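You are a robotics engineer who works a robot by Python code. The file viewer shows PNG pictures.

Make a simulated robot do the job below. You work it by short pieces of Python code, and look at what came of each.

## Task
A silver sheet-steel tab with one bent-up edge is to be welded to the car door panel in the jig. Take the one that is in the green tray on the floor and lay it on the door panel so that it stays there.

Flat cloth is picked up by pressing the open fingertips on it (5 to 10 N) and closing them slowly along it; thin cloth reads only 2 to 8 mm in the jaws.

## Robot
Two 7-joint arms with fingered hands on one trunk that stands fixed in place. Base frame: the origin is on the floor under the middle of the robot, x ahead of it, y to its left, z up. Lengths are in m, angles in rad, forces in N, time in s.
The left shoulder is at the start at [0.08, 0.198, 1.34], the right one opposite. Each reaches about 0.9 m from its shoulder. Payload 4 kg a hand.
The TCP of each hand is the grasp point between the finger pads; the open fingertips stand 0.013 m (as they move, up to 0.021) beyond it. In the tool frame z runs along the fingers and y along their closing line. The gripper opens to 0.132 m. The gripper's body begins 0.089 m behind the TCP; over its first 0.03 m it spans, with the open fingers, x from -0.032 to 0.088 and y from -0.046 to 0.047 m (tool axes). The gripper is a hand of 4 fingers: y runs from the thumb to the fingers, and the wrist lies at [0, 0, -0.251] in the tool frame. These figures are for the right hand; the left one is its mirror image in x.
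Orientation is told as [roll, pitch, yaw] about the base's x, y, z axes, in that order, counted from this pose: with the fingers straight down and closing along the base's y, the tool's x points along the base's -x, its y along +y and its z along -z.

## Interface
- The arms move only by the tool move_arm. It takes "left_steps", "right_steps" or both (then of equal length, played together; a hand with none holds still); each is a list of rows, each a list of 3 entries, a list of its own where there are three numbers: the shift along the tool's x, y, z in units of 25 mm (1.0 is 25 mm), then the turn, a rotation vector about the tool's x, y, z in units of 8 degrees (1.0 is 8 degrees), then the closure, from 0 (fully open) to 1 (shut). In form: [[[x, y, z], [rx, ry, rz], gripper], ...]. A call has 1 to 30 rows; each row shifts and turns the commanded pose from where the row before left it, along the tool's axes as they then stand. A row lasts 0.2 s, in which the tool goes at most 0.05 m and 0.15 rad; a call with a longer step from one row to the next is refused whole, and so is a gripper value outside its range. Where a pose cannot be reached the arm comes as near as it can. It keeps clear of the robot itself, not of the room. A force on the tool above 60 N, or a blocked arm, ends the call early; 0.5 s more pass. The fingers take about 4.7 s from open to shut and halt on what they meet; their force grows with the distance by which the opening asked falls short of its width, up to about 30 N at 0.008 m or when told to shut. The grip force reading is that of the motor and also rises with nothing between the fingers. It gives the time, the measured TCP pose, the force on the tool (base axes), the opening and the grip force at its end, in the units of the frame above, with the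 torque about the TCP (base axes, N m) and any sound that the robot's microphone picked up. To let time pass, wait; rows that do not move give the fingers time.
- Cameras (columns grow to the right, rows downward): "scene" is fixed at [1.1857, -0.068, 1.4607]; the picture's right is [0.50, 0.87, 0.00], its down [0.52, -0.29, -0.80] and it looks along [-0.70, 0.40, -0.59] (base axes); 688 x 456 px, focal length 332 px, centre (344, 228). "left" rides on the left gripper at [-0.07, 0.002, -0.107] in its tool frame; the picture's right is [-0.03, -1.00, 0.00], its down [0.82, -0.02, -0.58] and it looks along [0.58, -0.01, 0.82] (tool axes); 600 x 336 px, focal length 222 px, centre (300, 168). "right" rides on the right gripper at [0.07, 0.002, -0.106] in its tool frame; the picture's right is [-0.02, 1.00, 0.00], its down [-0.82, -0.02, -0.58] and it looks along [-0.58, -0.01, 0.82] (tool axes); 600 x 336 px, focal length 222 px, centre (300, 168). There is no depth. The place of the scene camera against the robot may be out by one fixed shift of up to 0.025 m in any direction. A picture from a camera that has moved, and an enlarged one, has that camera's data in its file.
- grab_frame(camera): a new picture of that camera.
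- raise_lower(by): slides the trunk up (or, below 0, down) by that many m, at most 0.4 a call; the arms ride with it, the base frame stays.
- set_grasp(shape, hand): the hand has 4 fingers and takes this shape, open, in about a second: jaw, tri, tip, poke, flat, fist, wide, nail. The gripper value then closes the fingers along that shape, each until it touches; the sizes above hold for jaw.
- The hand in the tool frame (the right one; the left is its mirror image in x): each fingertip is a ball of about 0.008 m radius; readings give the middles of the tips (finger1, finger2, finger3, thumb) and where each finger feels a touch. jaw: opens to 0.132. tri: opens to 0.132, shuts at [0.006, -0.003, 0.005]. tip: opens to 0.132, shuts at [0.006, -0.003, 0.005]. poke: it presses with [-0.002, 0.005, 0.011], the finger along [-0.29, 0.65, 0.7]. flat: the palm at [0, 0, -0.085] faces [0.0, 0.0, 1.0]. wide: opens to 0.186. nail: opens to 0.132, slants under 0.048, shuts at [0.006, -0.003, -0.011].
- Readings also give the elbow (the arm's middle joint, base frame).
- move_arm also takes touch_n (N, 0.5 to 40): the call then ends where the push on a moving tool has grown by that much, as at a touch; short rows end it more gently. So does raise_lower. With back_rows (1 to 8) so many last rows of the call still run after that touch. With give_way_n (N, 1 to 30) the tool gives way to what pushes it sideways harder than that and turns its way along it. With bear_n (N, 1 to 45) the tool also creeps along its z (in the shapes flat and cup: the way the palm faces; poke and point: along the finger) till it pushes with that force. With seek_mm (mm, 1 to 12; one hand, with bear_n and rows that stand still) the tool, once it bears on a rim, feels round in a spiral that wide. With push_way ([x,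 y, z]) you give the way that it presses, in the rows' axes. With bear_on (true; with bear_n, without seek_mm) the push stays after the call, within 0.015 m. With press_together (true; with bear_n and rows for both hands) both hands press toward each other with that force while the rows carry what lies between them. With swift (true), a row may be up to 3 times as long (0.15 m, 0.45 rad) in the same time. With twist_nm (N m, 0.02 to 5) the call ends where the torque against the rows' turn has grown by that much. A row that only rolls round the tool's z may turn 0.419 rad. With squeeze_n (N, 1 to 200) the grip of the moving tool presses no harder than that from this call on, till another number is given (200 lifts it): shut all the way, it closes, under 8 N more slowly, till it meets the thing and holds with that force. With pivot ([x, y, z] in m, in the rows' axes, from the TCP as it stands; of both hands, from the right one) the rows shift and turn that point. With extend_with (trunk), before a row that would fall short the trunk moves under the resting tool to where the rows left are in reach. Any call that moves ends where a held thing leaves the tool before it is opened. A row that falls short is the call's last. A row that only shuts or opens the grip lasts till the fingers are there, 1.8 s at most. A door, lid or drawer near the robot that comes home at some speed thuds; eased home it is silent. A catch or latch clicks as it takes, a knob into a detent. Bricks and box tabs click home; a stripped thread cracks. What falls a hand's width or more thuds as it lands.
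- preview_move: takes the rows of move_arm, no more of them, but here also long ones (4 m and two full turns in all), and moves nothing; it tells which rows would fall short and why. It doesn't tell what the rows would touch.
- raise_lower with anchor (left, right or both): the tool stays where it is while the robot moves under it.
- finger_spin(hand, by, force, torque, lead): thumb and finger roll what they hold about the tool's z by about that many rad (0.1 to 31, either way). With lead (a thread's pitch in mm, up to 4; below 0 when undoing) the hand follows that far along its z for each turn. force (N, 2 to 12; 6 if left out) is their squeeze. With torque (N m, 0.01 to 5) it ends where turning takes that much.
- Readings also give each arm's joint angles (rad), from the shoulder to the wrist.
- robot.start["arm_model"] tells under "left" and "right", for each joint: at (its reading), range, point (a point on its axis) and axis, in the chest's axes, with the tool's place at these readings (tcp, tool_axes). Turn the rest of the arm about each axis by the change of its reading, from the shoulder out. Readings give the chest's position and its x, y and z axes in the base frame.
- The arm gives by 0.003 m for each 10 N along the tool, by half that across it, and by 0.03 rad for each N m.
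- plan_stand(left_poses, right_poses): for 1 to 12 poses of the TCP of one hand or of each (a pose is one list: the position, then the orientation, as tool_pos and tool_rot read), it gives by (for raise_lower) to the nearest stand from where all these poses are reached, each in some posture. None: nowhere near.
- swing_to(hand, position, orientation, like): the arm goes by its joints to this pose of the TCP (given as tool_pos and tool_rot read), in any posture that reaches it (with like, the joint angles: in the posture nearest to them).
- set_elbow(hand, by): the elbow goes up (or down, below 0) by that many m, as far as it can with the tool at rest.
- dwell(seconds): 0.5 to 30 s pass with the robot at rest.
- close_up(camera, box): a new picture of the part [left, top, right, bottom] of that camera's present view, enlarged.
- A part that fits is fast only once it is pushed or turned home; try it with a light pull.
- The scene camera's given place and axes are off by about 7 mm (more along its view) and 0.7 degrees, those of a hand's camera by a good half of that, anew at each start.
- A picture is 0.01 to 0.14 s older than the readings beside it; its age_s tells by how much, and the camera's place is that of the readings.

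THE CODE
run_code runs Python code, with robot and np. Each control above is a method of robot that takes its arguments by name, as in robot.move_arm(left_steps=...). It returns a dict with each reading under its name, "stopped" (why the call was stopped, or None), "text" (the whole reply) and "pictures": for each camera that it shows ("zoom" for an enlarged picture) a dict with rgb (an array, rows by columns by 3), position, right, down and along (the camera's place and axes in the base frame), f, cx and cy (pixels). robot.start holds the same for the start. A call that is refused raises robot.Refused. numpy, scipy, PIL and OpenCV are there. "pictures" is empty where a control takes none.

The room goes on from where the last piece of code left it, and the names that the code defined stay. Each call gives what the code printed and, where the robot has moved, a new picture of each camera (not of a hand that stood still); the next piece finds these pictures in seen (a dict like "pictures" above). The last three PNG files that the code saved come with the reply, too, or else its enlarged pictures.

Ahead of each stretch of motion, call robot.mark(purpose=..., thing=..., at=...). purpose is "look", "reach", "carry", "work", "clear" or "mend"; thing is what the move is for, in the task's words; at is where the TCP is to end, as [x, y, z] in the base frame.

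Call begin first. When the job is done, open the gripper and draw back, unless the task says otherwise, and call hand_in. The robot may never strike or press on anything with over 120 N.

Request:
begin()

```text
The code runs in /workdir/runs/start0.
time_s: 0.0
left_tool_pos: [0.6807, 0.1978, 0.9462]
left_tool_rot: [-0.001, 0.002, -0.001]
left_ft_force: [-0.4, 0.2, -0.5]
left_moment: [0.03, -0.04, 0.03]
left_gripper_width: 0.132
left_grip_force: 0.2
left_shape: jaw
left_fingertips: [[-0.0177, 0.0741, 0.0051], [0.0179, 0.074, 0.0044], [0.0174, -0.0741, 0.005], [-0.0179, -0.0747, 0.0051]]
left_joint angles: [0.0, 0.97, -0.089, 0.918, 2.33, 2.257, -2.382]
left_elbow: [0.3726, 0.1996, 1.1625]
right_tool_pos: [0.6544, 0.0243, 1.2434]
right_tool_rot: [-0.002, 0.001, 0.0]
right_ft_force: [0.3, -0.2, -0.1]
right_moment: [-0.03, -0.03, -0.01]
right_gripper_width: 0.1314
right_grip_force: 0.0
right_shape: jaw
right_fingertips: [[0.0182, 0.0736, 0.0055], [-0.0178, 0.0735, 0.0051], [-0.0176, -0.0731, 0.0056], [0.0175, -0.0752, 0.005]]
right_joint angles: [-0.372, 1.436, 0.323, 0.305, 1.838, 2.869, 0.639]
right_elbow: [0.385, -0.0826, 1.3863]
trunk travel left (down, up): [-0.749, 0.091]
chest position: [0.0059, 0.0004, 1.3399]
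chest axes: [[1.0, 0.0004, -0.004], [-0.0004, 1.0, -0.0008], [0.004, 0.0008, 1.0]]
at 0 s; pictures: scene, right, left
```

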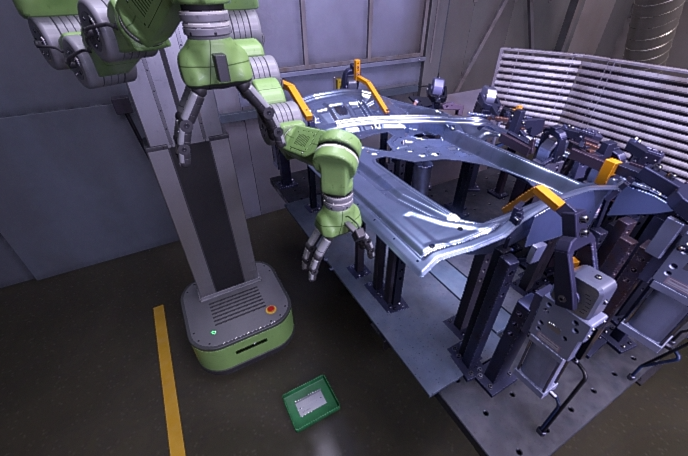

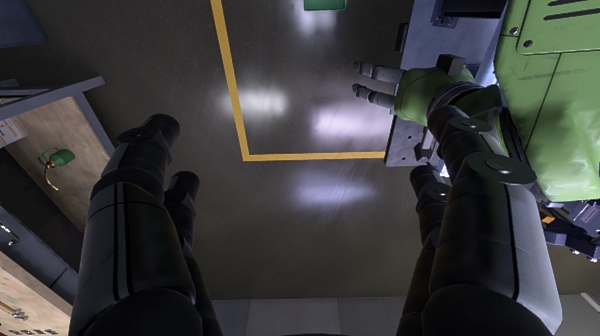

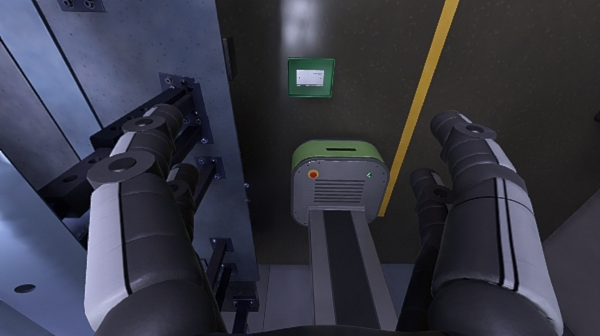

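```python
print(robot.start.keys())
for k,v in robot.start['pictures'].items():
    print(k,{a:b for a,b in v.items() if a!='rgb'})
print(robot.start['arm_model'])
z1=robot.close_up(camera='scene',box=[270,365,360,440])
z2=robot.close_up(camera='left',box=[275,48,345,108])
z3=robot.close_up(camera='scene',box=[270,50,688,330])
print(z2['text'])
```

```text
dict_keys(['stopped', 'text', 'time_s', 'left_tool_pos', 'left_tool_rot', 'left_ft_force', 'left_moment', 'left_gripper_width', 'left_grip_force', 'left_shape', 'left_fingertips', 'left_joint angles', 'left_elbow', 'right_tool_pos', 'right_tool_rot', 'right_ft_force', 'right_moment', 'right_gripper_width', 'right_grip_force', 'right_shape', 'right_fingertips', 'right_joint angles', 'right_elbow', 'trunk travel left (down, up)', 'chest position', 'chest axes', 'pictures', 'arm_model'])
scene {'position': array([ 1.1857, -0.068 ,  1.4607]), 'right': array([0.497 , 0.8678, 0.    ]), 'down': array([ 0.515 , -0.2949, -0.8048]), 'along': array([-0.6984,  0.4   , -0.5935]), 'f': 332.3, 'cx': 344.0, 'cy': 228.0, 'age_s': 0.024}
right {'position': array([0.5849, 0.028 , 1.3518]), 'right': array([ 0.0241,  0.9997, -0.0013]), 'down': array([ 0.8166, -0.0189,  0.5768]), 'along': array([ 0.5767, -0.0149, -0.8169]), 'f': 222.5, 'cx': 300.0, 'cy': 168.0, 'age_s': 0.028}
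left {'position': array([0.7502, 0.2001, 1.0513]), 'right': array([ 2.540e-02, -9.997e-01, -1.000e-04]), 'down': array([-0.8148, -0.0208,  0.5793]), 'along': array([-0.5791, -0.0146, -0.8151]), 'f': 222.5, 'cx': 300.0, 'cy': 168.0, 'age_s': 0.045}
{'left': {'at': [0.0, 0.97093, -0.08919, 0.91874, 2.32949, 2.25654, -2.38272], 'range': [[-1.8675, 1.8675], [-1.15192, 2.16421], [-0.45379, 1.65806], [0.03491, 2.56563], [-2.86234, 2.86234], [-2.86234, 2.86234], [-3.00197, 3.00197]], 'point': [[0.0743, 0.1964, 0.1006], [0.0747, 0.1965, 0.0006], [0.2137, 0.1965, -0.0936], [0.3665, 0.1966, -0.172], [0.4698, 0.1966, -0.1844], [0.6717, 0.1966, -0.1364], [0.6722, 0.1966, -0.2064]], 'axis': [[-0.004, -0.0008, 1.0], [0.0, -1.0, -0.0008], [0.0, -1.0, -0.0008], [0.0, -1.0, -0.0008], [-0.9728, 0.0002, -0.2316], [-0.6321, 0.5954, 0.496], [-0.0071, -0.0005, 1.0]], 'slides': [False, False, False, False, False, False, False], 'tcp': [0.6735, 0.1967, -0.3877], 'tool_axes': [[-1.0, -0.0004, -0.0071], [-0.0004, 1.0, 0.0005], [0.0071, 0.0005, -1.0]]}, 'right': {'at': [-0.37123, 1.43693, 0.32306, 0.30473, 1.83748, 2.8688, 0.63827], 'range': [[-1.8675, 1.8675], [-1.15192, 2.16421], [-0.45379, 1.65806], [0.03491, 2.56563], [-2.86234, 2.86234], [-2.86234, 2.86234], [-3.00197, 3.00197]], 'point': [[0.0743, -0.1987, 0.1003], [0.0747, -0.1986, 0.0003], [0.2298, -0.1382, -0.0215], [0.377, -0.0809, 0.0461], [0.4729, -0.0435, 0.0611], [0.6428, 0.0227, 0.1602], [0.6432, 0.0227, 0.0902]], 'axis': [[0.004, 0.0008, -1.0], [0.3627, -0.9319, 0.0007], [0.3627, -0.9319, 0.0007], [0.3627, -0.9319, 0.0007], [0.8186, 0.319, 0.4777], [0.6987, 0.5165, -0.4951], [0.0067, 0.0008, -1.0]], 'slides': [False, False, False, False, False, False, False], 'tcp': [0.6445, 0.0229, -0.0911], 'tool_axes': [[-1.0, -0.0003, -0.0067],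 [-0.0003, 1.0, 0.0008], [0.0067, 0.0008, -1.0]]}}
5.60 times; it has an f, cx and cy of its own
at 0 s; pictures: 002_zoom.png, 003_zoom.png, 004_zoom.png
```

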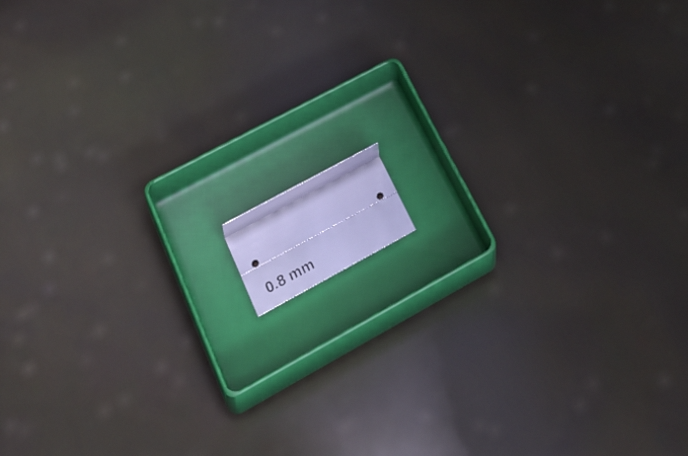

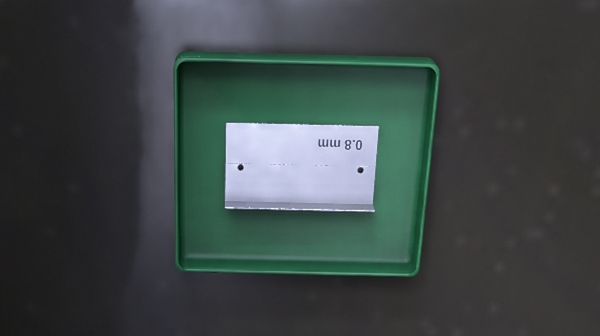

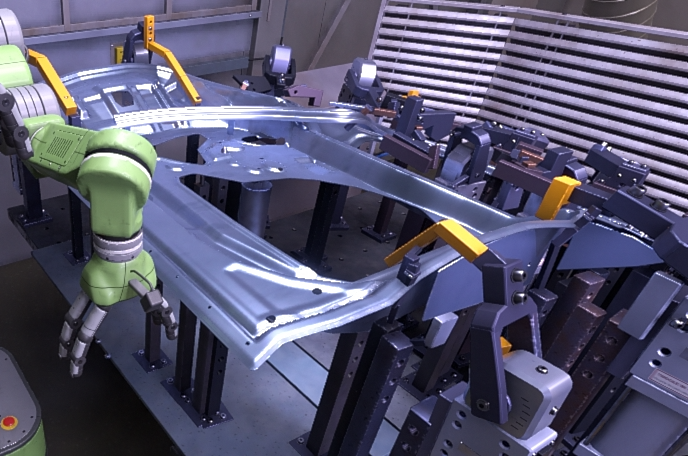

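```python
from PIL import Image
def ray(p,u,v):
    d=np.array(p['along'])+np.array(p['right'])*(u-p['cx'])/p['f']+np.array(p['down'])*(v-p['cy'])/p['f']
    return np.array(p['position']),d/np.linalg.norm(d)
def onz(p,u,v,z):
    o,d=ray(p,u,v); return o+d*(z-o[2])/d[2]
def tri(*obs):
    A=np.zeros((3,3));b=np.zeros(3);rs=[]
    for p,u,v in obs:
        o,d=ray(p,u,v);M=np.eye(3)-np.outer(d,d);A+=M;b+=M@o;rs.append((o,M))
    x=np.linalg.solve(A,b)
    return x,[float(np.linalg.norm(M@(x-o))) for o,M in rs]
def proj(p,x):
    d=np.array(x)-p['position'];z=d@p['along']
    return p['cx']+p['f']*(d@p['right'])/z,p['cy']+p['f']*(d@p['down'])/z
np.set_printoptions(precision=4,suppress=True)
A=z1['pictures']['zoom'];B=z2['pictures']['zoom']
for n,a,b in [('flange top -y',(223,225),(375,211)),('flange top +y',(377,143),(225,209)),('front -y',(259,316),(379,126)),('front +y',(415,230),(226,123)),('hole -y',(255,263),(360,170)),('hole +y',(380,196),(240.5,167)),
 ('rim back -y',(147,185),(417,275)),('rim back +y',(397,60),(177,269)),('rim front -y',(231,396),(438,61)),('rim front +y',(496,247),(176,56))]:
    print(n,tri((A,*a),(B,*b)),onz(B,*b,0.004),onz(A,*a,0.004))
z4=robot.close_up(camera='scene',box=[340,140,520,285])
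z5=robot.close_up(camera='scene',box=[290,80,470,200])
z6=robot.close_up(camera='left',box=[0,140,200,336])
```

```text
flange top -y (array([0.4851, 0.0936, 0.0494]), [0.003469246868041431, 0.0034692468680415016]) [0.4704 0.0862 0.004 ] [0.4655 0.1011 0.004 ]
flange top +y (array([0.4822, 0.2117, 0.0421]), [0.004567139427634753, 0.004567139427634689]) [0.4689 0.2086 0.004 ] [0.4667 0.2226 0.004 ]
front -y (array([0.5422, 0.0935, 0.0263]), [0.0033229321733689626, 0.003322932173368868]) [0.5353 0.0886 0.004 ] [0.5347 0.0983 0.004 ]
front +y (array([0.54  , 0.212 , 0.0182]), [0.004108038047267481, 0.004108038047267558]) [0.5344 0.2089 0.004 ] [0.5364 0.2179 0.004 ]
hole -y (array([0.5097, 0.1053, 0.0275]), [0.002964247089844793, 0.0029642470898448947]) [0.502  0.1009 0.004 ] [0.5009 0.1102 0.004 ]
hole +y (array([0.5097, 0.2   , 0.0256]), [0.0041768461684753505, 0.004176846168475316]) [0.5018 0.1967 0.004 ] [0.5025 0.2071 0.004 ]
rim back -y (array([0.4406, 0.0573, 0.0635]), [0.0032909499063847538, 0.003290949906384774]) [0.4191 0.0464 0.004 ] [0.4119 0.0647 0.004 ]
rim back +y (array([0.4378, 0.2499, 0.0514]), [0.0054136707915187505, 0.005413670791518774]) [0.419 0.248 0.004] [0.4167 0.2645 0.004 ]
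rim front -y (array([0.5918, 0.056 , 0.0537]), [0.0015506950431869878, 0.0015506950431870377]) [0.5828 0.0476 0.004 ] [0.572  0.0615 0.004 ]
rim front +y (array([0.5903, 0.2492, 0.0459]), [0.004043717062562268, 0.004043717062562284]) [0.5812 0.2479 0.004 ] [0.5752 0.262  0.004 ]
at 0 s; pictures: 005_zoom.png, 006_zoom.png, 007_zoom.png
```

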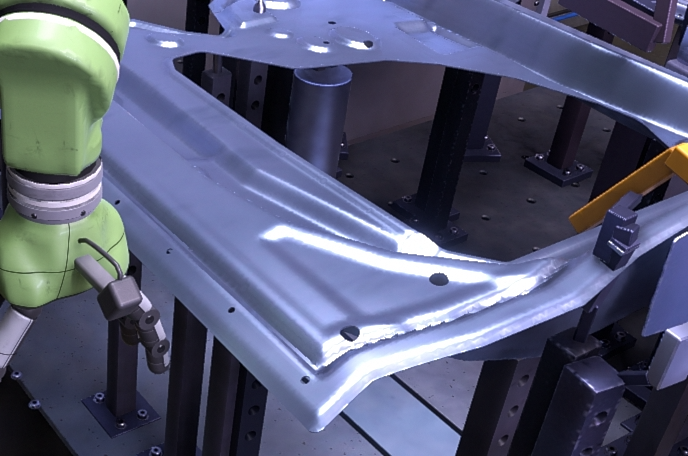

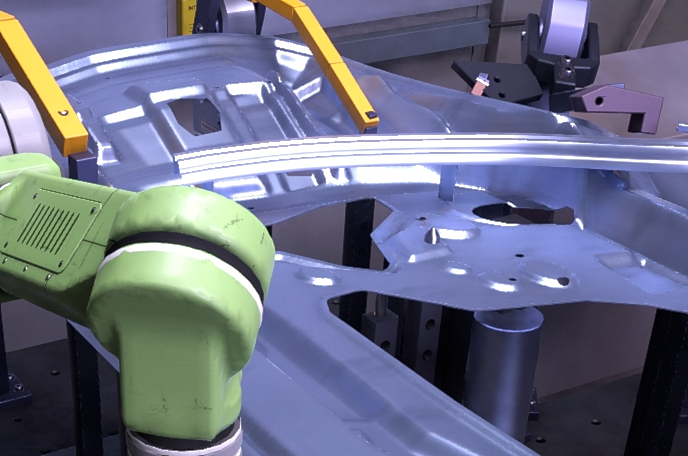

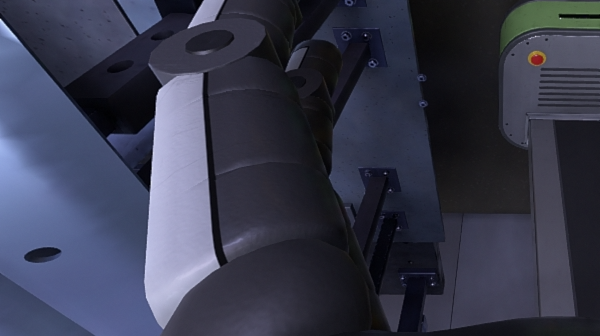

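```python
C=z4['pictures']['zoom'];D=z6['pictures']['zoom']
print(tri((C,349,333),(D,42,255)))
print(tri((C,439,279),(D,42,255)))
print(tri((C,305,380),(D,42,255)))
print(tri((C,231,310),(D,42,255)))
print(tri((C,169,251),(D,42,255)))
print(tri((C,117,203),(D,42,255)))
z7=robot.close_up(camera='right',box=[380,0,600,336])
z8=robot.close_up(camera='left',box=[0,0,300,336])
z9=robot.close_up(camera='scene',box=[390,200,500,285])
```

```text
(array([0.7627, 0.2995, 1.0293]), [0.07464499214440899, 0.07464499214440898])
(array([0.7698, 0.3273, 1.0473]), [0.10043876097695664, 0.10043876097695657])
(array([0.7994, 0.2428, 1.0453]), [0.06535064583258557, 0.06535064583258585])
(array([0.7027, 0.3047, 1.0057]), [0.03447272355171652, 0.034472723551716274])
(array([0.6469, 0.3229, 0.9997]), [0.002961477241584308, 0.0029614772415843616])
(array([0.6384, 0.3012, 1.0214]), [0.02415526055392152, 0.024155260553921296])
at 0 s; pictures: 008_zoom.png, 009_zoom.png, 010_zoom.png
```

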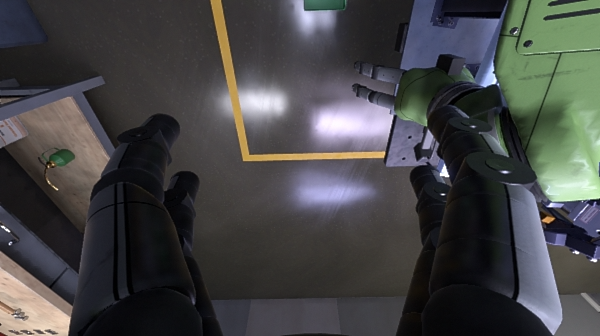

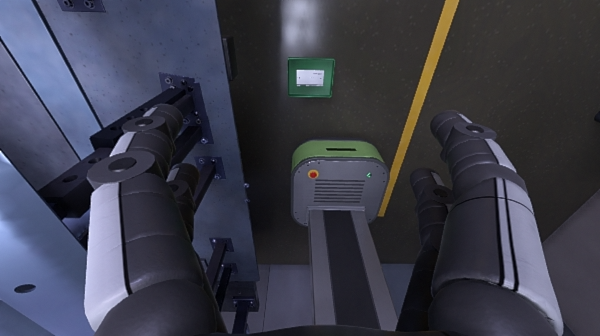

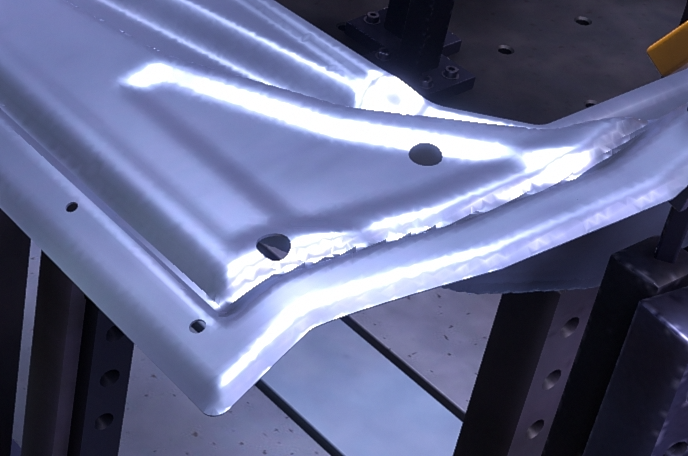

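```python
S=robot.start['pictures']['scene'];L=robot.start['pictures']['left'];Rr=robot.start['pictures']['right']
def plane(p,a,b):
    o,d1=ray(p,*a);o,d2=ray(p,*b);n=np.cross(d1,d2);return o,n/np.linalg.norm(n)
def onplane(p,u,v,pl):
    o,d=ray(p,u,v);return o+d*((pl[0]-o)@pl[1])/(d@pl[1])
pl=plane(D,(0,20),(148,188))
for uv in [(310,430),(250,372),(200,324),(130,256)]:
    print(uv,onplane(C,*uv,pl))
E=z5['pictures']['zoom']
for uv in [(115,368),(72,322)]:
    print(uv,onplane(E,*uv,pl))
for uv in [(213,0),(258,280),(180,95),(210,168),(222,250)]:
    print(uv,onz(L,*uv,0.03))
z10=robot.close_up(camera='scene',box=[220,30,380,200])
z11=robot.close_up(camera='scene',box=[0,0,300,160])
z12=robot.close_up(camera='left',box=[160,180,340,336])
```

```text
(310, 430) [0.8459 0.3003 0.9869]
(250, 372) [0.7816 0.3021 0.9858]
(200, 324) [0.7213 0.3033 0.985 ]
(130, 256) [0.6217 0.3066 0.9829]
(115, 368) [0.3245 0.3362 0.9639]
(72, 322) [0.2118 0.3483 0.9561]
(213, 0) [0.7716 0.5197 0.03  ]
(258, 280) [-1.1892  0.5194  0.03  ]
(180, 95) [0.4195 0.74   0.03  ]
(210, 168) [0.0117 0.6885 0.03  ]
(222, 250) [-0.7579  0.7573  0.03  ]
at 0 s; pictures: 011_zoom.png, 012_zoom.png, 013_zoom.png
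```

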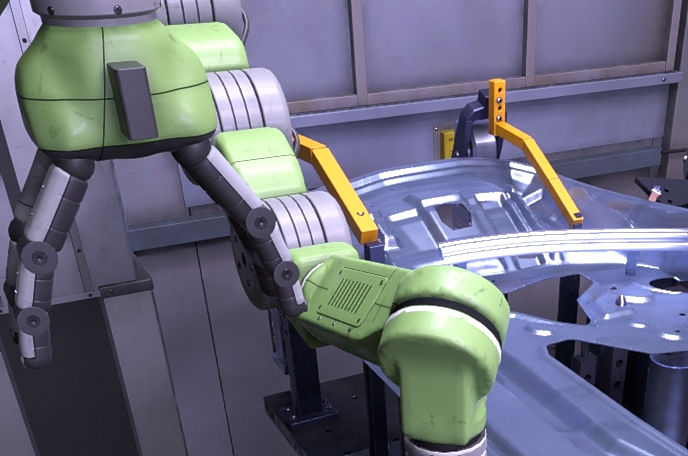

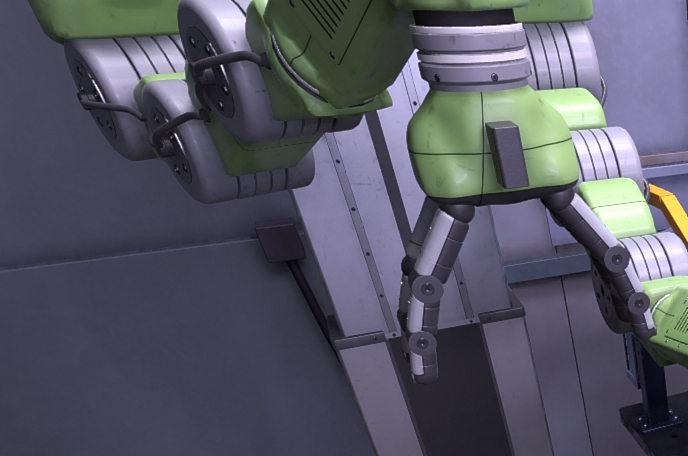

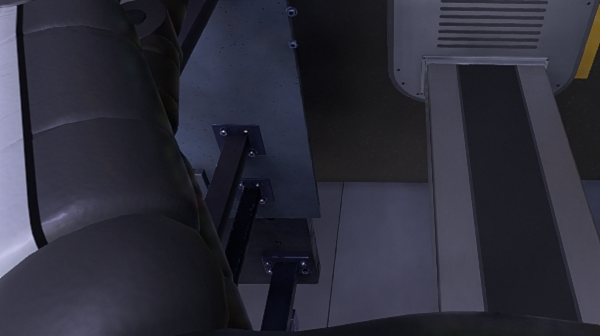

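```python
import cv2
F=z10['pictures']['zoom']
im=np.ascontiguousarray(F['rgb']).copy()
im=cv2.resize(im,None,fx=2,fy=2,interpolation=cv2.INTER_CUBIC)
cp=np.array(robot.start['chest position']);cA=np.array(robot.start['chest axes']).T
for i in [1,2,3,5]:
    P=cp+cA@np.array(robot.start['arm_model']['left']['point'][i])
    for dy in [-0.1,-0.075,-0.05,0,0.05,0.075,0.1]:
        u,v=proj(F,P+[0,dy,0]);cv2.circle(im,(int(2*u),int(2*v)),4,(255,0,0) if dy else (0,255,255),-1)
    for dy,col in [(0.075,(255,255,0)),(-0.075,(255,255,0))]:
        pts=np.array([proj(F,P+[0.06*np.cos(t),dy,0.06*np.sin(t)]) for t in np.linspace(0,6.28,40)])*2
        if i<4: cv2.polylines(im,[pts.astype(np.int32)],True,col,1)
Image.fromarray(im).save('ov.png')
pl=plane(L,(213,0),(258,280))
for uv in [(431,396),(340,280),(285,205)]:
    print(onplane(S,*uv,pl))
for yaw in [-np.pi/2,np.pi/2]:
    print(robot.plan_stand(left_poses=[[0.473,0.15,0.015,0,0,yaw],[0.473,0.15,0.12,0,0,yaw]])['text'])
    print(robot.plan_stand(right_poses=[[0.473,0.15,0.015,0,0,yaw],[0.473,0.15,0.12,0,0,yaw]])['text'])
```

```text
[0.9245 0.3376 0.6119]
[0.4476 0.3383 0.6094]
[0.0127 0.3119 0.6935]
by: -0.7
by: None
by: -0.7
by: None
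at 0 s; pictures: scene, ov.png
```

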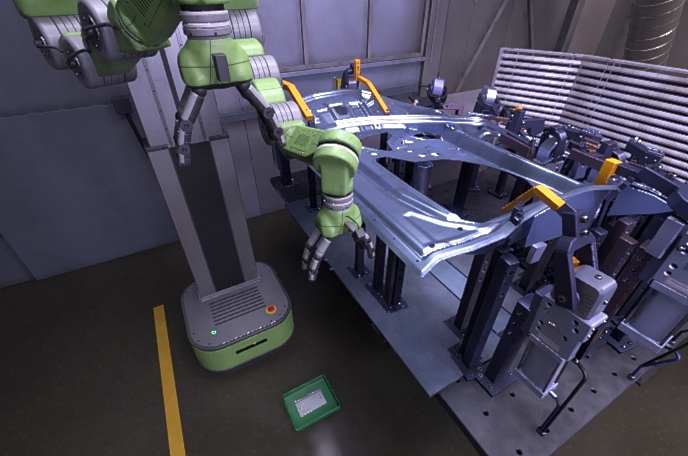

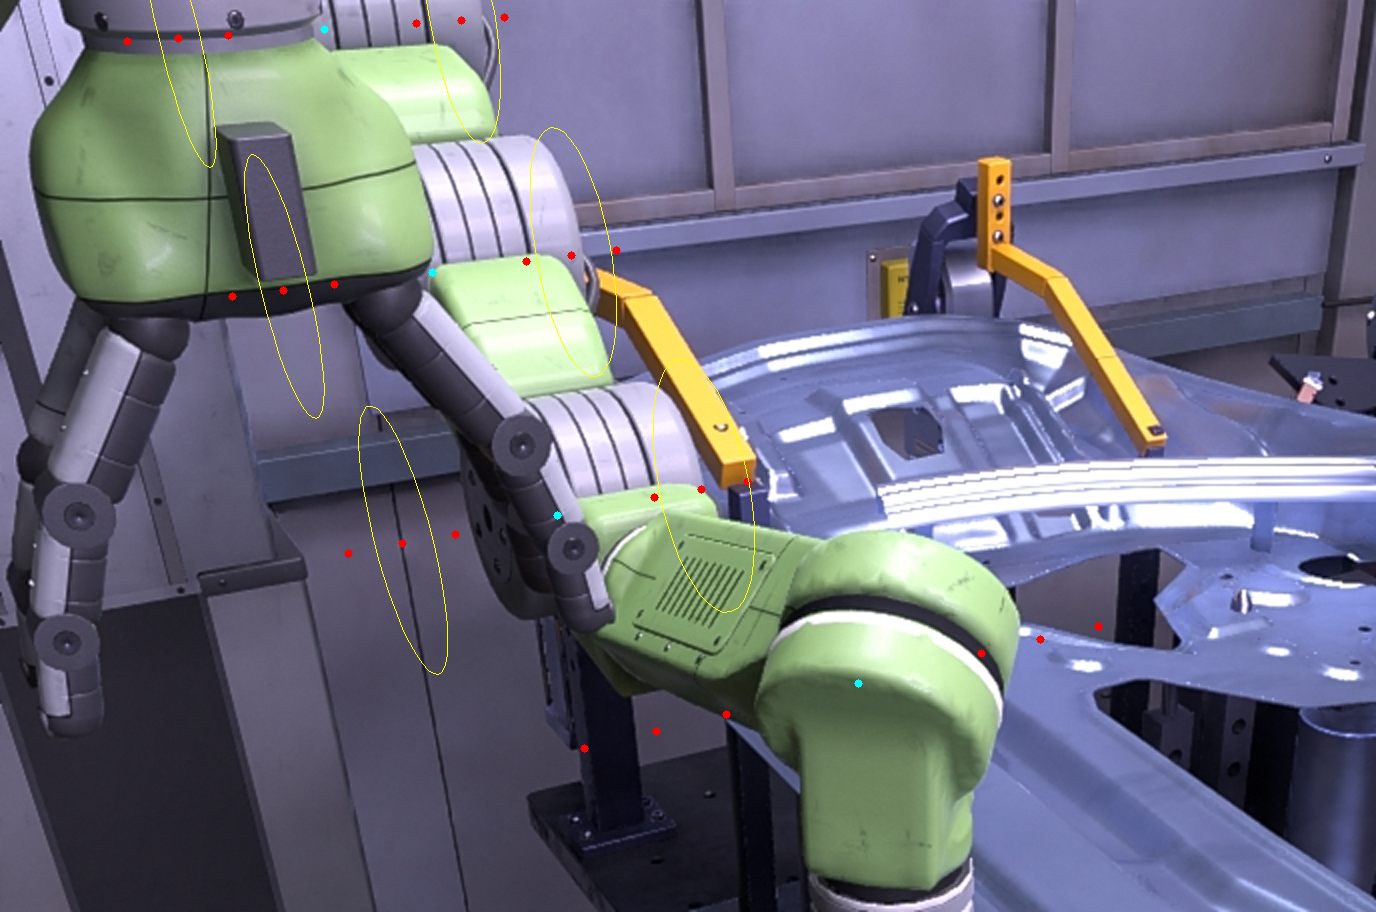

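```python
from scipy.spatial.transform import Rotation as Rot, Slerp
R0=np.diag([-1.,1.,-1.])
def Rm(rpy): return Rot.from_euler('xyz',rpy).as_matrix()@R0
def rpy_of(R): return Rot.from_matrix(R@R0.T).as_euler('xyz')
def rows_from(poses,p,R):
    out=[]
    for q,Q,g in poses:
        out.append([list(map(float,R.T@(np.array(q)-p)/0.025)),list(map(float,Rot.from_matrix(R.T@Q).as_rotvec()/np.radians(8))),float(g)])
        p,R=np.array(q),Q
    return out
def line(p,R,q,Q,n,g0,g1=None,ease=True):
    g1=g0 if g1 is None else g1
    sl=Slerp([0,1],Rot.from_matrix([R,Q]));out=[]
    for i in range(1,n+1):
        t=i/n;s=(0.5*t+0.5*(3*t*t-2*t**3)) if ease else t
        out.append((np.array(p)+(np.array(q)-p)*s,sl(min(s,1)).as_matrix(),g0+(g1-g0)*t))
    return out
st=robot.start
p=np.array(st['left_tool_pos']);R=Rm(st['left_tool_rot'])
for yaw in [-np.pi/2,np.pi/2]:
    Q=Rm([0,0,yaw])
    ps=line(p,R,[0.473,0.15,0.86],Q,16,0,0.7)+line(np.array([0.473,0.15,0.86]),Q,[0.473,0.15,0.715],Q,6,0.7)
    r=robot.preview_move(left_steps=rows_from(ps,p,R));print(yaw,r)
from scipy.optimize import least_squares
M=st['arm_model']['left']
def fk(q,cp=cp,cA=cA):
    T=np.eye(4);pts=[]
    for i in range(7):
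        a=np.array(M['axis'][i]);a/=np.linalg.norm(a);P=np.array(M['point'][i])
        pts.append(cp+cA@(T[:3,:3]@P+T[:3,3]))
        Ri=Rot.from_rotvec(a*(q[i]-M['at'][i])).as_matrix();Ti=np.eye(4);Ti[:3,:3]=Ri;Ti[:3,3]=P-Ri@P;T=T@Ti
    return cp+cA@(T[:3,:3]@M['tcp']+T[:3,3]),cA@T[:3,:3]@np.array(M['tool_axes']).T,pts
def ik(pp,RR,q0,cp=cp):
    lo,hi=np.array(M['range']).T
    f=lambda q:np.r_[(fk(q,cp)[0]-pp)*10,Rot.from_matrix(fk(q,cp)[1]@RR.T).as_rotvec(),0.01*(q-q0)]
    s=least_squares(f,np.clip(q0,lo+1e-4,hi-1e-4),bounds=(lo,hi));return s.x,np.linalg.norm(s.fun[:6])
for yaw in [-np.pi/2,np.pi/2]:
    q=np.array(st['left_joint angles']);Q=Rm([0,0,yaw])
    for pp,RR,g in line(p,R,[0.473,0.15,0.86],Q,4,0,0.7)+line(np.array([0.473,0.15,0.86]),Q,[0.473,0.15,0.715],Q,2,0.7):
        q,e=ik(pp,RR,q);print(q,round(e,4),fk(q)[2][3])
```

```text
-1.5707963267948966 {'stopped': None, 'text': 'left hand would fall short: row 10, 11, 12, 13, 14, 15, 16 (row 10: joint 4, 7 at its end (1 is at the shoulder); short by 0.015 m and 0.105 rad; another posture of the arm reaches the last pose; with extend_with the robot looks for a place from which the rows are in reach)\nleft fingertips at the last pose, as now bent (base frame): [[0.546, 0.132, 0.711], [0.546, 0.168, 0.711], [0.398, 0.168, 0.711], [0.398, 0.132, 0.711]]', 'left hand would fall short': 'row 10, 11, 12, 13, 14, 15, 16 (row 10: joint 4, 7 at its end (1 is at the shoulder); short by 0.015 m and 0.105 rad; another posture of the arm reaches the last pose; with extend_with the robot looks for a place from which the rows are in reach)', 'left fingertips at the last pose, as now bent (base frame)': [[0.546, 0.132, 0.711], [0.546, 0.168, 0.711], [0.398, 0.168, 0.711], [0.398, 0.132, 0.711]], 'pictures': {}}
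1.5707963267948966 {'stopped': None, 'text': 'every row is in reach\nleft fingertips at the last pose, as now bent (base frame): [[0.398, 0.168, 0.711], [0.398, 0.132, 0.711], [0.546, 0.132, 0.711], [0.546, 0.168, 0.711]]', 'every row is in reach': '', 'left fingertips at the last pose, as now bent (base frame)': [[0.398, 0.168, 0.711], [0.398, 0.132, 0.711], [0.546, 0.132, 0.711], [0.546, 0.168, 0.711]], 'pictures': {}}
[-0.0159  0.7525  0.0112  1.1175  2.2258  2.4089 -2.7913] 0.0001 [0.3374 0.1929 1.1211]
[-0.0467  0.1111  1.1734  0.3849  2.4492  2.0559 -3.002 ] 0.0007 [0.2702 0.1881 1.1602]
[-0.1674 -0.2248  1.6581  0.0349  2.4768  1.7435 -3.002 ] 0.2301 [0.2126 0.1746 1.1889]
[-0.2968 -0.7322  1.6581  0.5951  2.4037  1.6072 -3.002 ] 0.434 [0.1222 0.1842 1.1429]
[-0.2598 -0.4562  1.6581  0.0349  2.5305  1.3731 -3.002 ] 0.2968 [0.173  0.1724 1.1623]
[-0.2344 -0.3079  1.374   0.0349  2.6164  1.1951 -3.002 ] 0.2381 [0.191  0.1706 1.1303]
[-0.0157  0.7749 -0.0373  1.1472  2.2218  2.4152 -2.1579] 0.0001 [0.3376 0.193  1.12  ]
[-0.0463  0.5302  0.007   1.4316  2.0869  2.5898 -1.7954] 0.0001 [0.2821 0.1876 1.0693]
[-0.0855  0.3325  0.0015  1.6664  2.0218  2.6668 -1.3542] 0.0001 [0.2239 0.1847 1.0345]
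[-0.1194  0.2137 -0.0243  1.8081  2.0281  2.6589 -0.9945] 0.0001 [0.1824 0.1847 1.0178]
[-0.1193  0.2215 -0.1236  1.6758  2.354   2.2174 -0.6686] 0.0001 [0.169  0.1863 1.0126]
[-0.1193  0.2691 -0.2034  1.4703  2.5498  1.8621 -0.4729] 0.0001 [0.1715 0.186  1.013 ]
at 0 s; pictures: scene
```

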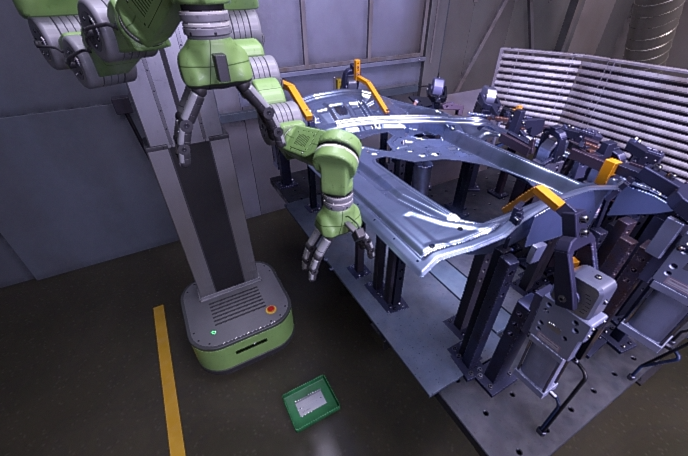

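```python
def show(r):
    for k in ['stopped','time_s','left_tool_pos','left_tool_rot','left_ft_force','left_moment','left_gripper_width','left_grip_force','left_fingertips','left_joint angles','left_elbow','chest position']:
        print(k,r.get(k))
    for k in r:
        if 'touch' in k or 'sound' in k or 'feel' in k: print(k,r[k])
Q=Rm([0,0,np.pi/2])
robot.mark(purpose='reach',thing='sheet-steel tab in the green tray',at=[0.473,0.15,0.14])
r=robot.move_arm(left_steps=rows_from(line(p,R,np.array([0.473,0.15,0.84]),Q,17,0,0.68),p,R));show(r)
if not r['stopped'] and r['left_elbow'][1]<0.205:
    r=robot.raise_lower(by=-0.4);print(r['text'])
    if not r['stopped']:
        Lmid=robot.grab_frame(camera='left')['pictures']['left']
        r=robot.raise_lower(by=-0.3);print(r['text'])
```

```text
stopped None
time_s 4.5
left_tool_pos [0.4712, 0.1499, 0.8403]
left_tool_rot [-0.003, 0.001, 1.571]
left_ft_force [0.9, 0.2, -0.4]
left_moment [0.03, -0.02, 0.01]
left_gripper_width 0.0419
left_grip_force 0.1
left_fingertips [[-0.0178, 0.0294, 0.0046], [0.0175, 0.0288, 0.0048], [0.0177, -0.0289, 0.0047], [-0.018, -0.0293, 0.0046]]
left_joint angles [-0.127, 0.176, -0.007, 1.777, 2.136, 2.524, -0.876]
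left_elbow [0.1762, 0.1864, 1.0163]
chest position [0.0053, 0.0016, 1.3393]
time_s: 9.5
left_tool_pos: [0.4721, 0.1488, 0.4409]
left_tool_rot: [-0.003, 0.001, 1.571]
left_ft_force: [0.2, -0.9, 0.5]
left_moment: [-0.06, 0.0, 0.0]
left_gripper_width: 0.042
left_grip_force: 0.1
left_shape: jaw
left_fingertips: [[-0.0178, 0.0294, 0.0046], [0.0175, 0.0288, 0.0048], [0.0177, -0.0289, 0.0047], [-0.018, -0.0293, 0.0046]]
left_joint angles: [-0.127, 0.192, -0.028, 1.784, 2.133, 2.527, -0.88]
left_elbow: [0.1726, 0.1862, 0.617]
right_tool_pos: [0.6546, 0.0237, 0.8434]
right_tool_rot: [-0.003, 0.003, 0.0]
right_ft_force: [0.1, 0.2, -0.6]
right_moment: [-0.04, -0.01, -0.01]
right_gripper_width: 0.1314
right_grip_force: 0.1
right_shape: jaw
right_fingertips: [[0.0182, 0.0736, 0.0055], [-0.0178, 0.0735, 0.0051], [-0.0176, -0.0731, 0.0056], [0.0175, -0.0752, 0.005]]
right_joint angles: [-0.37, 1.457, 0.283, 0.321, 1.838, 2.869, 0.637]
right_elbow: [0.3856, -0.0793, 0.9855]
trunk travel left (down, up): [-0.349, 0.491]
chest position: [0.0018, 0.0008, 0.9397]
chest axes: [[1.0, 0.0, -0.0031], [0.0, 1.0, -0.0007], [0.0031, 0.0007, 1.0]]
time_s: 13.7
left_tool_pos: [0.4715, 0.1486, 0.1396]
left_tool_rot: [-0.003, -0.001, 1.571]
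left_ft_force: [0.1, -0.3, -1.2]
left_moment: [-0.01, -0.01, -0.02]
left_gripper_width: 0.042
left_grip_force: 0.1
left_shape: jaw
left_fingertips: [[-0.0178, 0.0294, 0.0046], [0.0175, 0.0288, 0.0048], [0.0177, -0.0289, 0.0047], [-0.018, -0.0293, 0.0046]]
left_joint angles: [-0.127, 0.197, -0.035, 1.785, 2.136, 2.524, -0.876]
left_elbow: [0.1728, 0.183, 0.3161]
right_tool_pos: [0.6533, 0.0229, 0.5429]
right_tool_rot: [-0.003, 0.001, 0.0]
right_ft_force: [0.3, -0.2, 0.4]
right_moment: [0.0, 0.0, -0.01]
right_gripper_width: 0.1314
right_grip_force: 0.1
right_shape: jaw
right_fingertips: [[0.0182, 0.0736, 0.0055], [-0.0178, 0.0735, 0.0051], [-0.0176, -0.0731, 0.0056], [0.0175, -0.0752, 0.005]]
right_joint angles: [-0.37, 1.454, 0.293, 0.314, 1.843, 2.862, 0.642]
right_elbow: [0.3826, -0.0774, 0.6833]
trunk travel left (down, up): [-0.049, 0.791]
chest position: [0.0008, 0.0002, 0.6397]
chest axes: [[1.0, 0.0, -0.003], [0.0, 1.0, -0.0006], [0.003, 0.0006, 1.0]]
at 14 s; pictures: scene, right, left
```

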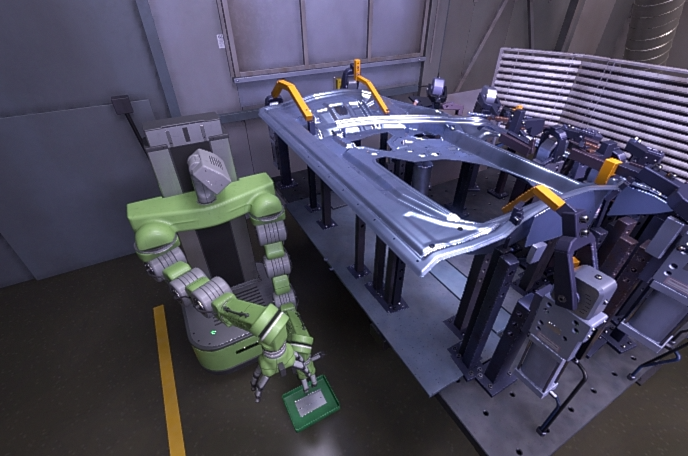

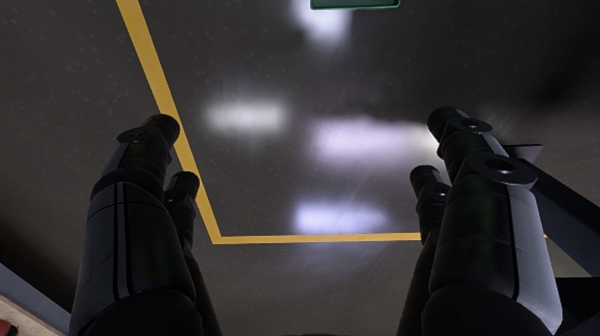

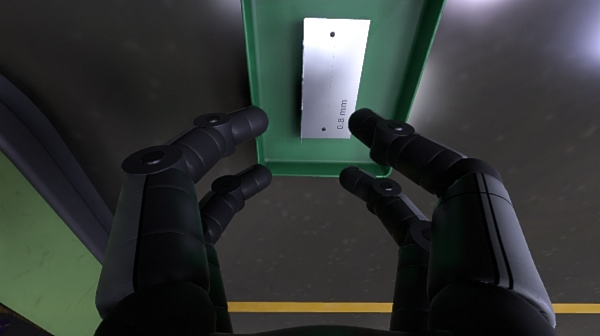

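```python
L2=seen['left'];S2=seen['scene']
P1=robot.close_up(camera='scene',box=[300,130,510,280])['pictures']['zoom']
A2=robot.close_up(camera='scene',box=[260,355,370,440])['pictures']['zoom']
G=robot.close_up(camera='left',box=[240,5,440,150])['pictures']['zoom']
print({k:v for k,v in G.items() if k!='rgb'})
```

```text
{'position': array([0.4684, 0.2184, 0.247 ]), 'right': array([0.9997, 0.0249, 0.0029]), 'down': array([ 0.0187, -0.8172,  0.5761]), 'along': array([ 0.0167, -0.5758, -0.8174]), 'f': 515.7, 'cx': 207.3, 'cy': 377.7, 'age_s': 0.017}
at 14 s; pictures: 027_zoom.png, 028_zoom.png, 029_zoom.png
```

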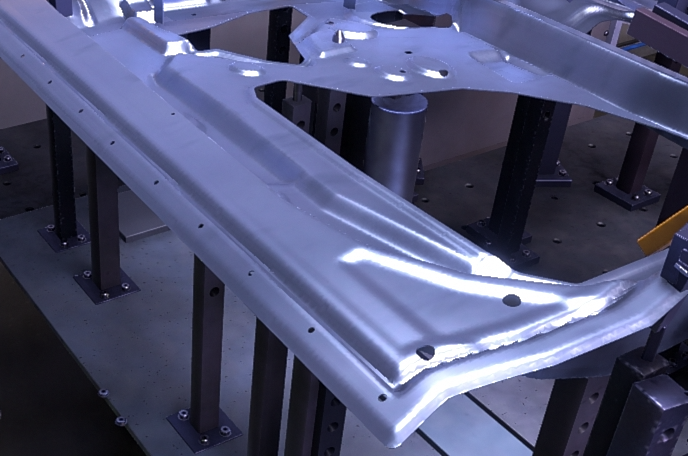

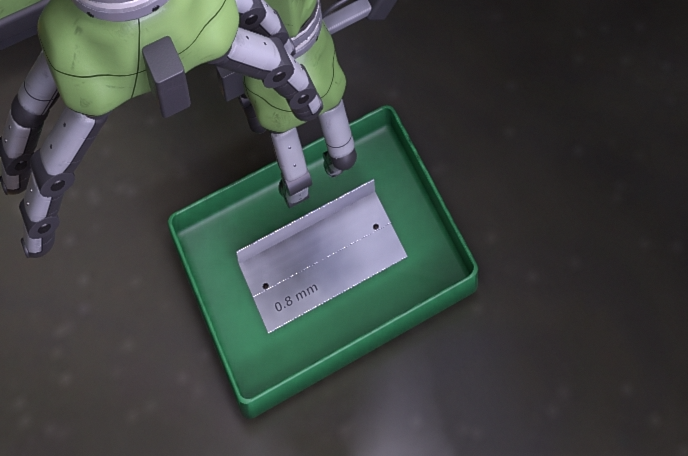

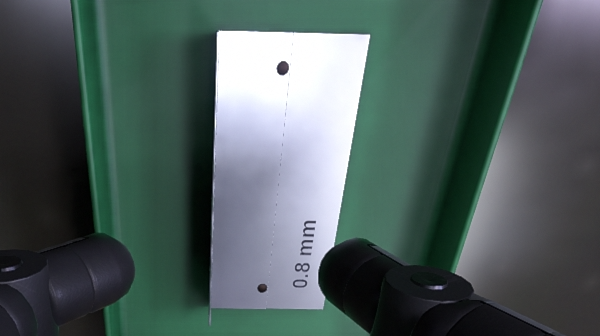

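```python
print('hole+y',tri((G,283,68),(B,240.5,167)),onz(G,283,68,0.004))
print('hole-y',tri((G,262.5,288),(B,360,170)),onz(G,262.5,288,0.004))
for uv in [(370,35),(324,309),(218,31),(211,308)]:
    print(uv,onz(G,*uv,0.004),onz(G,*uv,0.008))
b=onz(G,211,308,0.004)
print('flange top -y',onplane(G,209,326,(b,np.array([0,1,0]))))
# flange height from scene
b=onz(A,379,157,0.004);print(b,onplane(A,377,143,(b,np.array([1,0,0]))))
G2=robot.close_up(camera='left',box=[275,105,345,150])['pictures']['zoom']
G3=robot.close_up(camera='left',box=[275,5,345,50])['pictures']['zoom']
print(onz(L2,243,0,0.035),onz(L2,258,172,0.035))
st=r;p=np.array(st['left_tool_pos']);R=Rm(st['left_tool_rot'])
for f in st['left_fingertips']: print(proj(G,p+R@np.array(f)),proj(L2,p+R@np.array(f)))
```

```text
hole+y (array([ 0.5007,  0.1988, -0.0025]), [0.0021419574302211325, 0.002141957430221086]) [0.5002 0.2014 0.004 ]
hole-y (array([ 0.5008,  0.1007, -0.0026]), [0.0005485722299379944, 0.0005485722299380229]) [0.5003 0.1042 0.004 ]
(370, 35) [0.5332 0.2134 0.004 ] [0.5321 0.2134 0.008 ]
(324, 309) [0.5338 0.0929 0.004 ] [0.5327 0.095  0.008 ]
(218, 31) [0.4734 0.2132 0.004 ] [0.4733 0.2133 0.008 ]
(211, 308) [0.4742 0.0921 0.004 ] [0.4741 0.0942 0.008 ]
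flange top -y [0.473  0.0921 0.0232]
[0.4768 0.2192 0.004 ] [0.4768 0.2186 0.0244]
[0.4255 0.2243 0.035 ] [0.4233 0.0622 0.035 ]
(np.float64(88.4913127321337), np.float64(281.63714939141914)) (np.float64(248.739707354857), np.float64(126.55345305330766))
(np.float64(104.71912263296268), np.float64(400.1426402571203)) (np.float64(255.7412347989804), np.float64(177.68293088464083))
(np.float64(314.08660335709055), np.float64(405.04069270388703)) (np.float64(346.073335751314), np.float64(179.7962073426699))
(np.float64(337.62302925167955), np.float64(286.54435456543445)) (np.float64(356.228183068642), np.float64(128.67067847742712))
at 14 s; pictures: 030_zoom.png, 031_zoom.png
```

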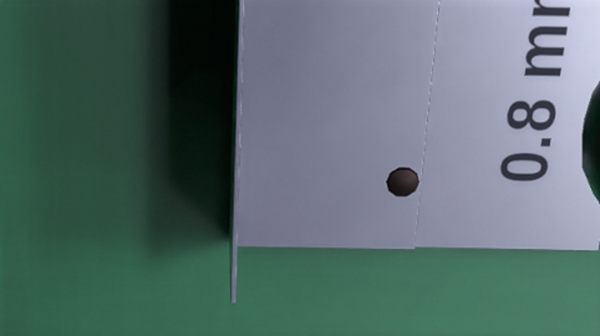

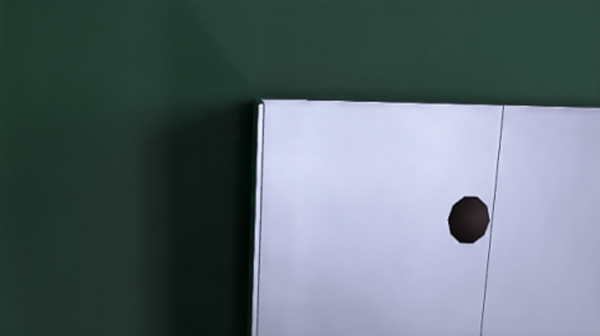

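```python
plx=(p+R@np.array([-0.028,0,0]),R[:,0])
for uv in [(212,119),(152,158),(395,126),(482,166)]:
    print(uv,R.T@(onplane(L2,*uv,plx)-p))
# rim height
b=onz(A,237,414,0.0);print(b,onplane(A,231,396,(b,np.array([1,0,0]))))
b=onz(A,495,267,0.0);print(b,onplane(A,496,247,(b,np.array([1,0,0]))))
for z in [0.03,0.035]: print(onz(G,76,0,z),onz(G,97,225,z))
plx=(np.array(robot.start['left_tool_pos'])+Rm(robot.start['left_tool_rot'])@np.array([-0.028,0,0]),np.array([1,0,0]))
for uv in [(143,123),(120,165)]:
    print(uv,R0.T@(onplane(L,*uv,plx)-robot.start['left_tool_pos']))
G4=robot.close_up(camera='left',box=[90,80,330,230])['pictures']['zoom']
```

```text
(212, 119) [-0.028   0.0425 -0.01  ]
(152, 158) [-0.028   0.0519 -0.0439]
(395, 126) [-0.028  -0.0417 -0.0131]
(482, 166) [-0.028  -0.0607 -0.0446]
[0.5825 0.061  0.    ] [0.5825 0.0593 0.0289]
[ 0.5851  0.2556 -0.    ] [0.5851 0.2566 0.0277]
[0.4244 0.2213 0.03  ] [0.4239 0.144  0.03  ]
[0.4254 0.2212 0.035 ] [0.4249 0.1457 0.035 ]
(143, 123) [-0.028   0.069  -0.0156]
(120, 165) [-0.028   0.0583 -0.0471]
at 14 s; pictures: 032_zoom.png
```

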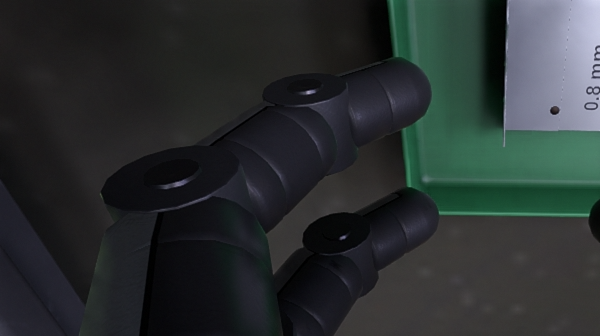

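```python
def cur(r): return np.array(r['left_tool_pos']),Rm(r['left_tool_rot'])
p,R=cur(r)
Q=Rm([0,0,np.pi/2+0.004])
robot.mark(purpose='reach',thing='bent-up edge of the tab',at=[0.471,0.151,0.021])
r=robot.move_arm(left_steps=rows_from(line(p,R,np.array([0.4712,0.151,0.048]),Q,7,0.68,0.895),p,R));show(r)
G5=robot.close_up(camera='left',box=[200,40,440,200])['pictures']['zoom']
```

```text
stopped None
time_s 16.2
left_tool_pos [0.4715, 0.1509, 0.0486]
left_tool_rot [0.0, -0.001, 1.582]
left_ft_force [-0.2, 0.1, 0.6]
left_moment [0.03, 0.0, -0.04]
left_gripper_width 0.0136
left_grip_force 0.0
left_fingertips [[-0.0189, 0.0155, 0.0052], [0.0187, 0.0136, 0.0055], [0.0179, -0.0134, 0.005], [-0.0183, -0.0153, 0.0052]]
left_joint angles [-0.119, 0.229, -0.155, 1.581, 2.461, 2.032, -0.552]
left_elbow [0.1665, 0.1882, 0.3132]
chest position [0.0008, 0.0002, 0.6396]
at 16 s; pictures: scene, left, 034_zoom.png
```

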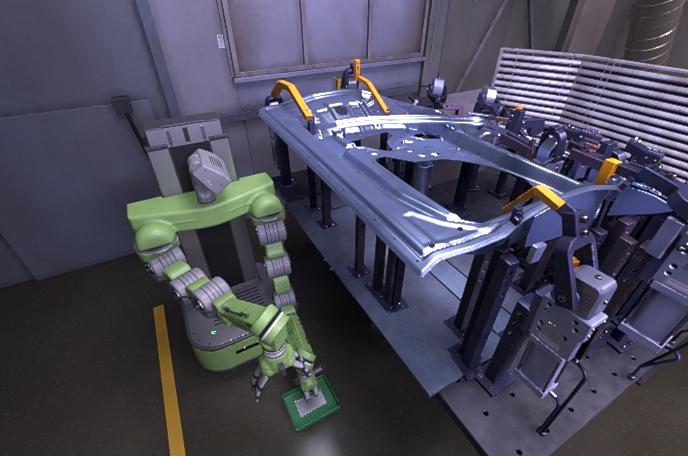

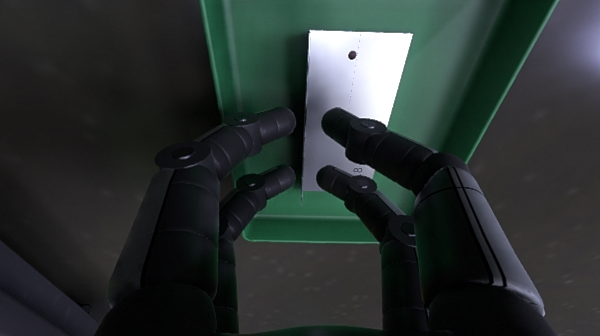

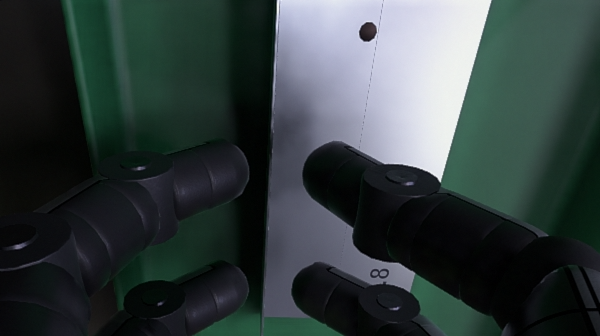

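```python
L3=seen['left']
r=robot.move_arm(left_steps=[[[0,0.004,0.27],[0,0,0.008],0.895]]*4,touch_n=3);show(r)
if not r['stopped']:
    r=robot.move_arm(left_steps=[[[0,0,0],[0,0,0],1.0]],squeeze_n=25);print(r['text'])
G6=robot.close_up(camera='left',box=[200,60,440,220])['pictures']['zoom']
```

```text
stopped None
time_s 18.1
left_tool_pos [0.4708, 0.152, 0.022]
left_tool_rot [0.005, 0.0, 1.57]
left_ft_force [0.6, -0.6, 0.4]
left_moment [0.01, 0.03, -0.01]
left_gripper_width 0.0136
left_grip_force 0.1
left_fingertips [[-0.0189, 0.0155, 0.0052], [0.0187, 0.0136, 0.0055], [0.0179, -0.0134, 0.005], [-0.0183, -0.0153, 0.0052]]
left_joint angles [-0.119, 0.257, -0.187, 1.485, 2.534, 1.89, -0.489]
left_elbow [0.1705, 0.1856, 0.3181]
chest position [0.0025, -0.0003, 0.6433]
time_s: 19.2
left_tool_pos: [0.4704, 0.1522, 0.0219]
left_tool_rot: [0.004, -0.002, 1.57]
left_ft_force: [0.7, 0.5, -0.4]
left_mean force: [0.16, 0.15, 0.1]
left_moment: [0.0, 0.02, -0.01]
left_gripper_width: 0.0
left_grip_force: 24.7
left_shape: jaw
left_fingertips: [[-0.0183, 0.0057, 0.0044], [0.0188, 0.0055, 0.0038], [0.0181, -0.0049, 0.0039], [-0.0182, -0.0053, 0.0044]]
left_touch: [[-0.0184, 0.0009, 0.004], [0.0174, 0.0018, 0.004], [0.0173, 0.0005, 0.0036], [-0.0179, 0.0002, 0.0039]]
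left_joint angles: [-0.119, 0.255, -0.187, 1.487, 2.534, 1.89, -0.487]
left_elbow: [0.1725, 0.1879, 0.3169]
right_tool_pos: [0.6522, 0.0231, 0.543]
right_tool_rot: [-0.003, 0.001, 0.0]
right_ft_force: [-0.2, -0.3, -0.1]
right_mean force: [0.21, -0.05, -0.02]
right_moment: [0.01, 0.01, 0.02]
right_gripper_width: 0.1314
right_grip_force: 0.1
right_shape: jaw
right_fingertips: [[0.0182, 0.0736, 0.0055], [-0.0178, 0.0735, 0.0051], [-0.0176, -0.0731, 0.0056], [0.0175, -0.0752, 0.005]]
right_joint angles: [-0.37, 1.436, 0.304, 0.321, 1.843, 2.862, 0.642]
right_elbow: [0.3831, -0.0784, 0.6837]
left joints allow a turn about the tool's z of: [2.443, -3.491]
trunk travel left (down, up): [-0.053, 0.787]
chest position: [0.0025, -0.0003, 0.6433]
chest axes: [[1.0, 0.0, -0.0031], [0.0, 1.0, -0.0007], [0.0031, 0.0007, 1.0]]
at 19 s; pictures: scene, left, 038_zoom.png
```

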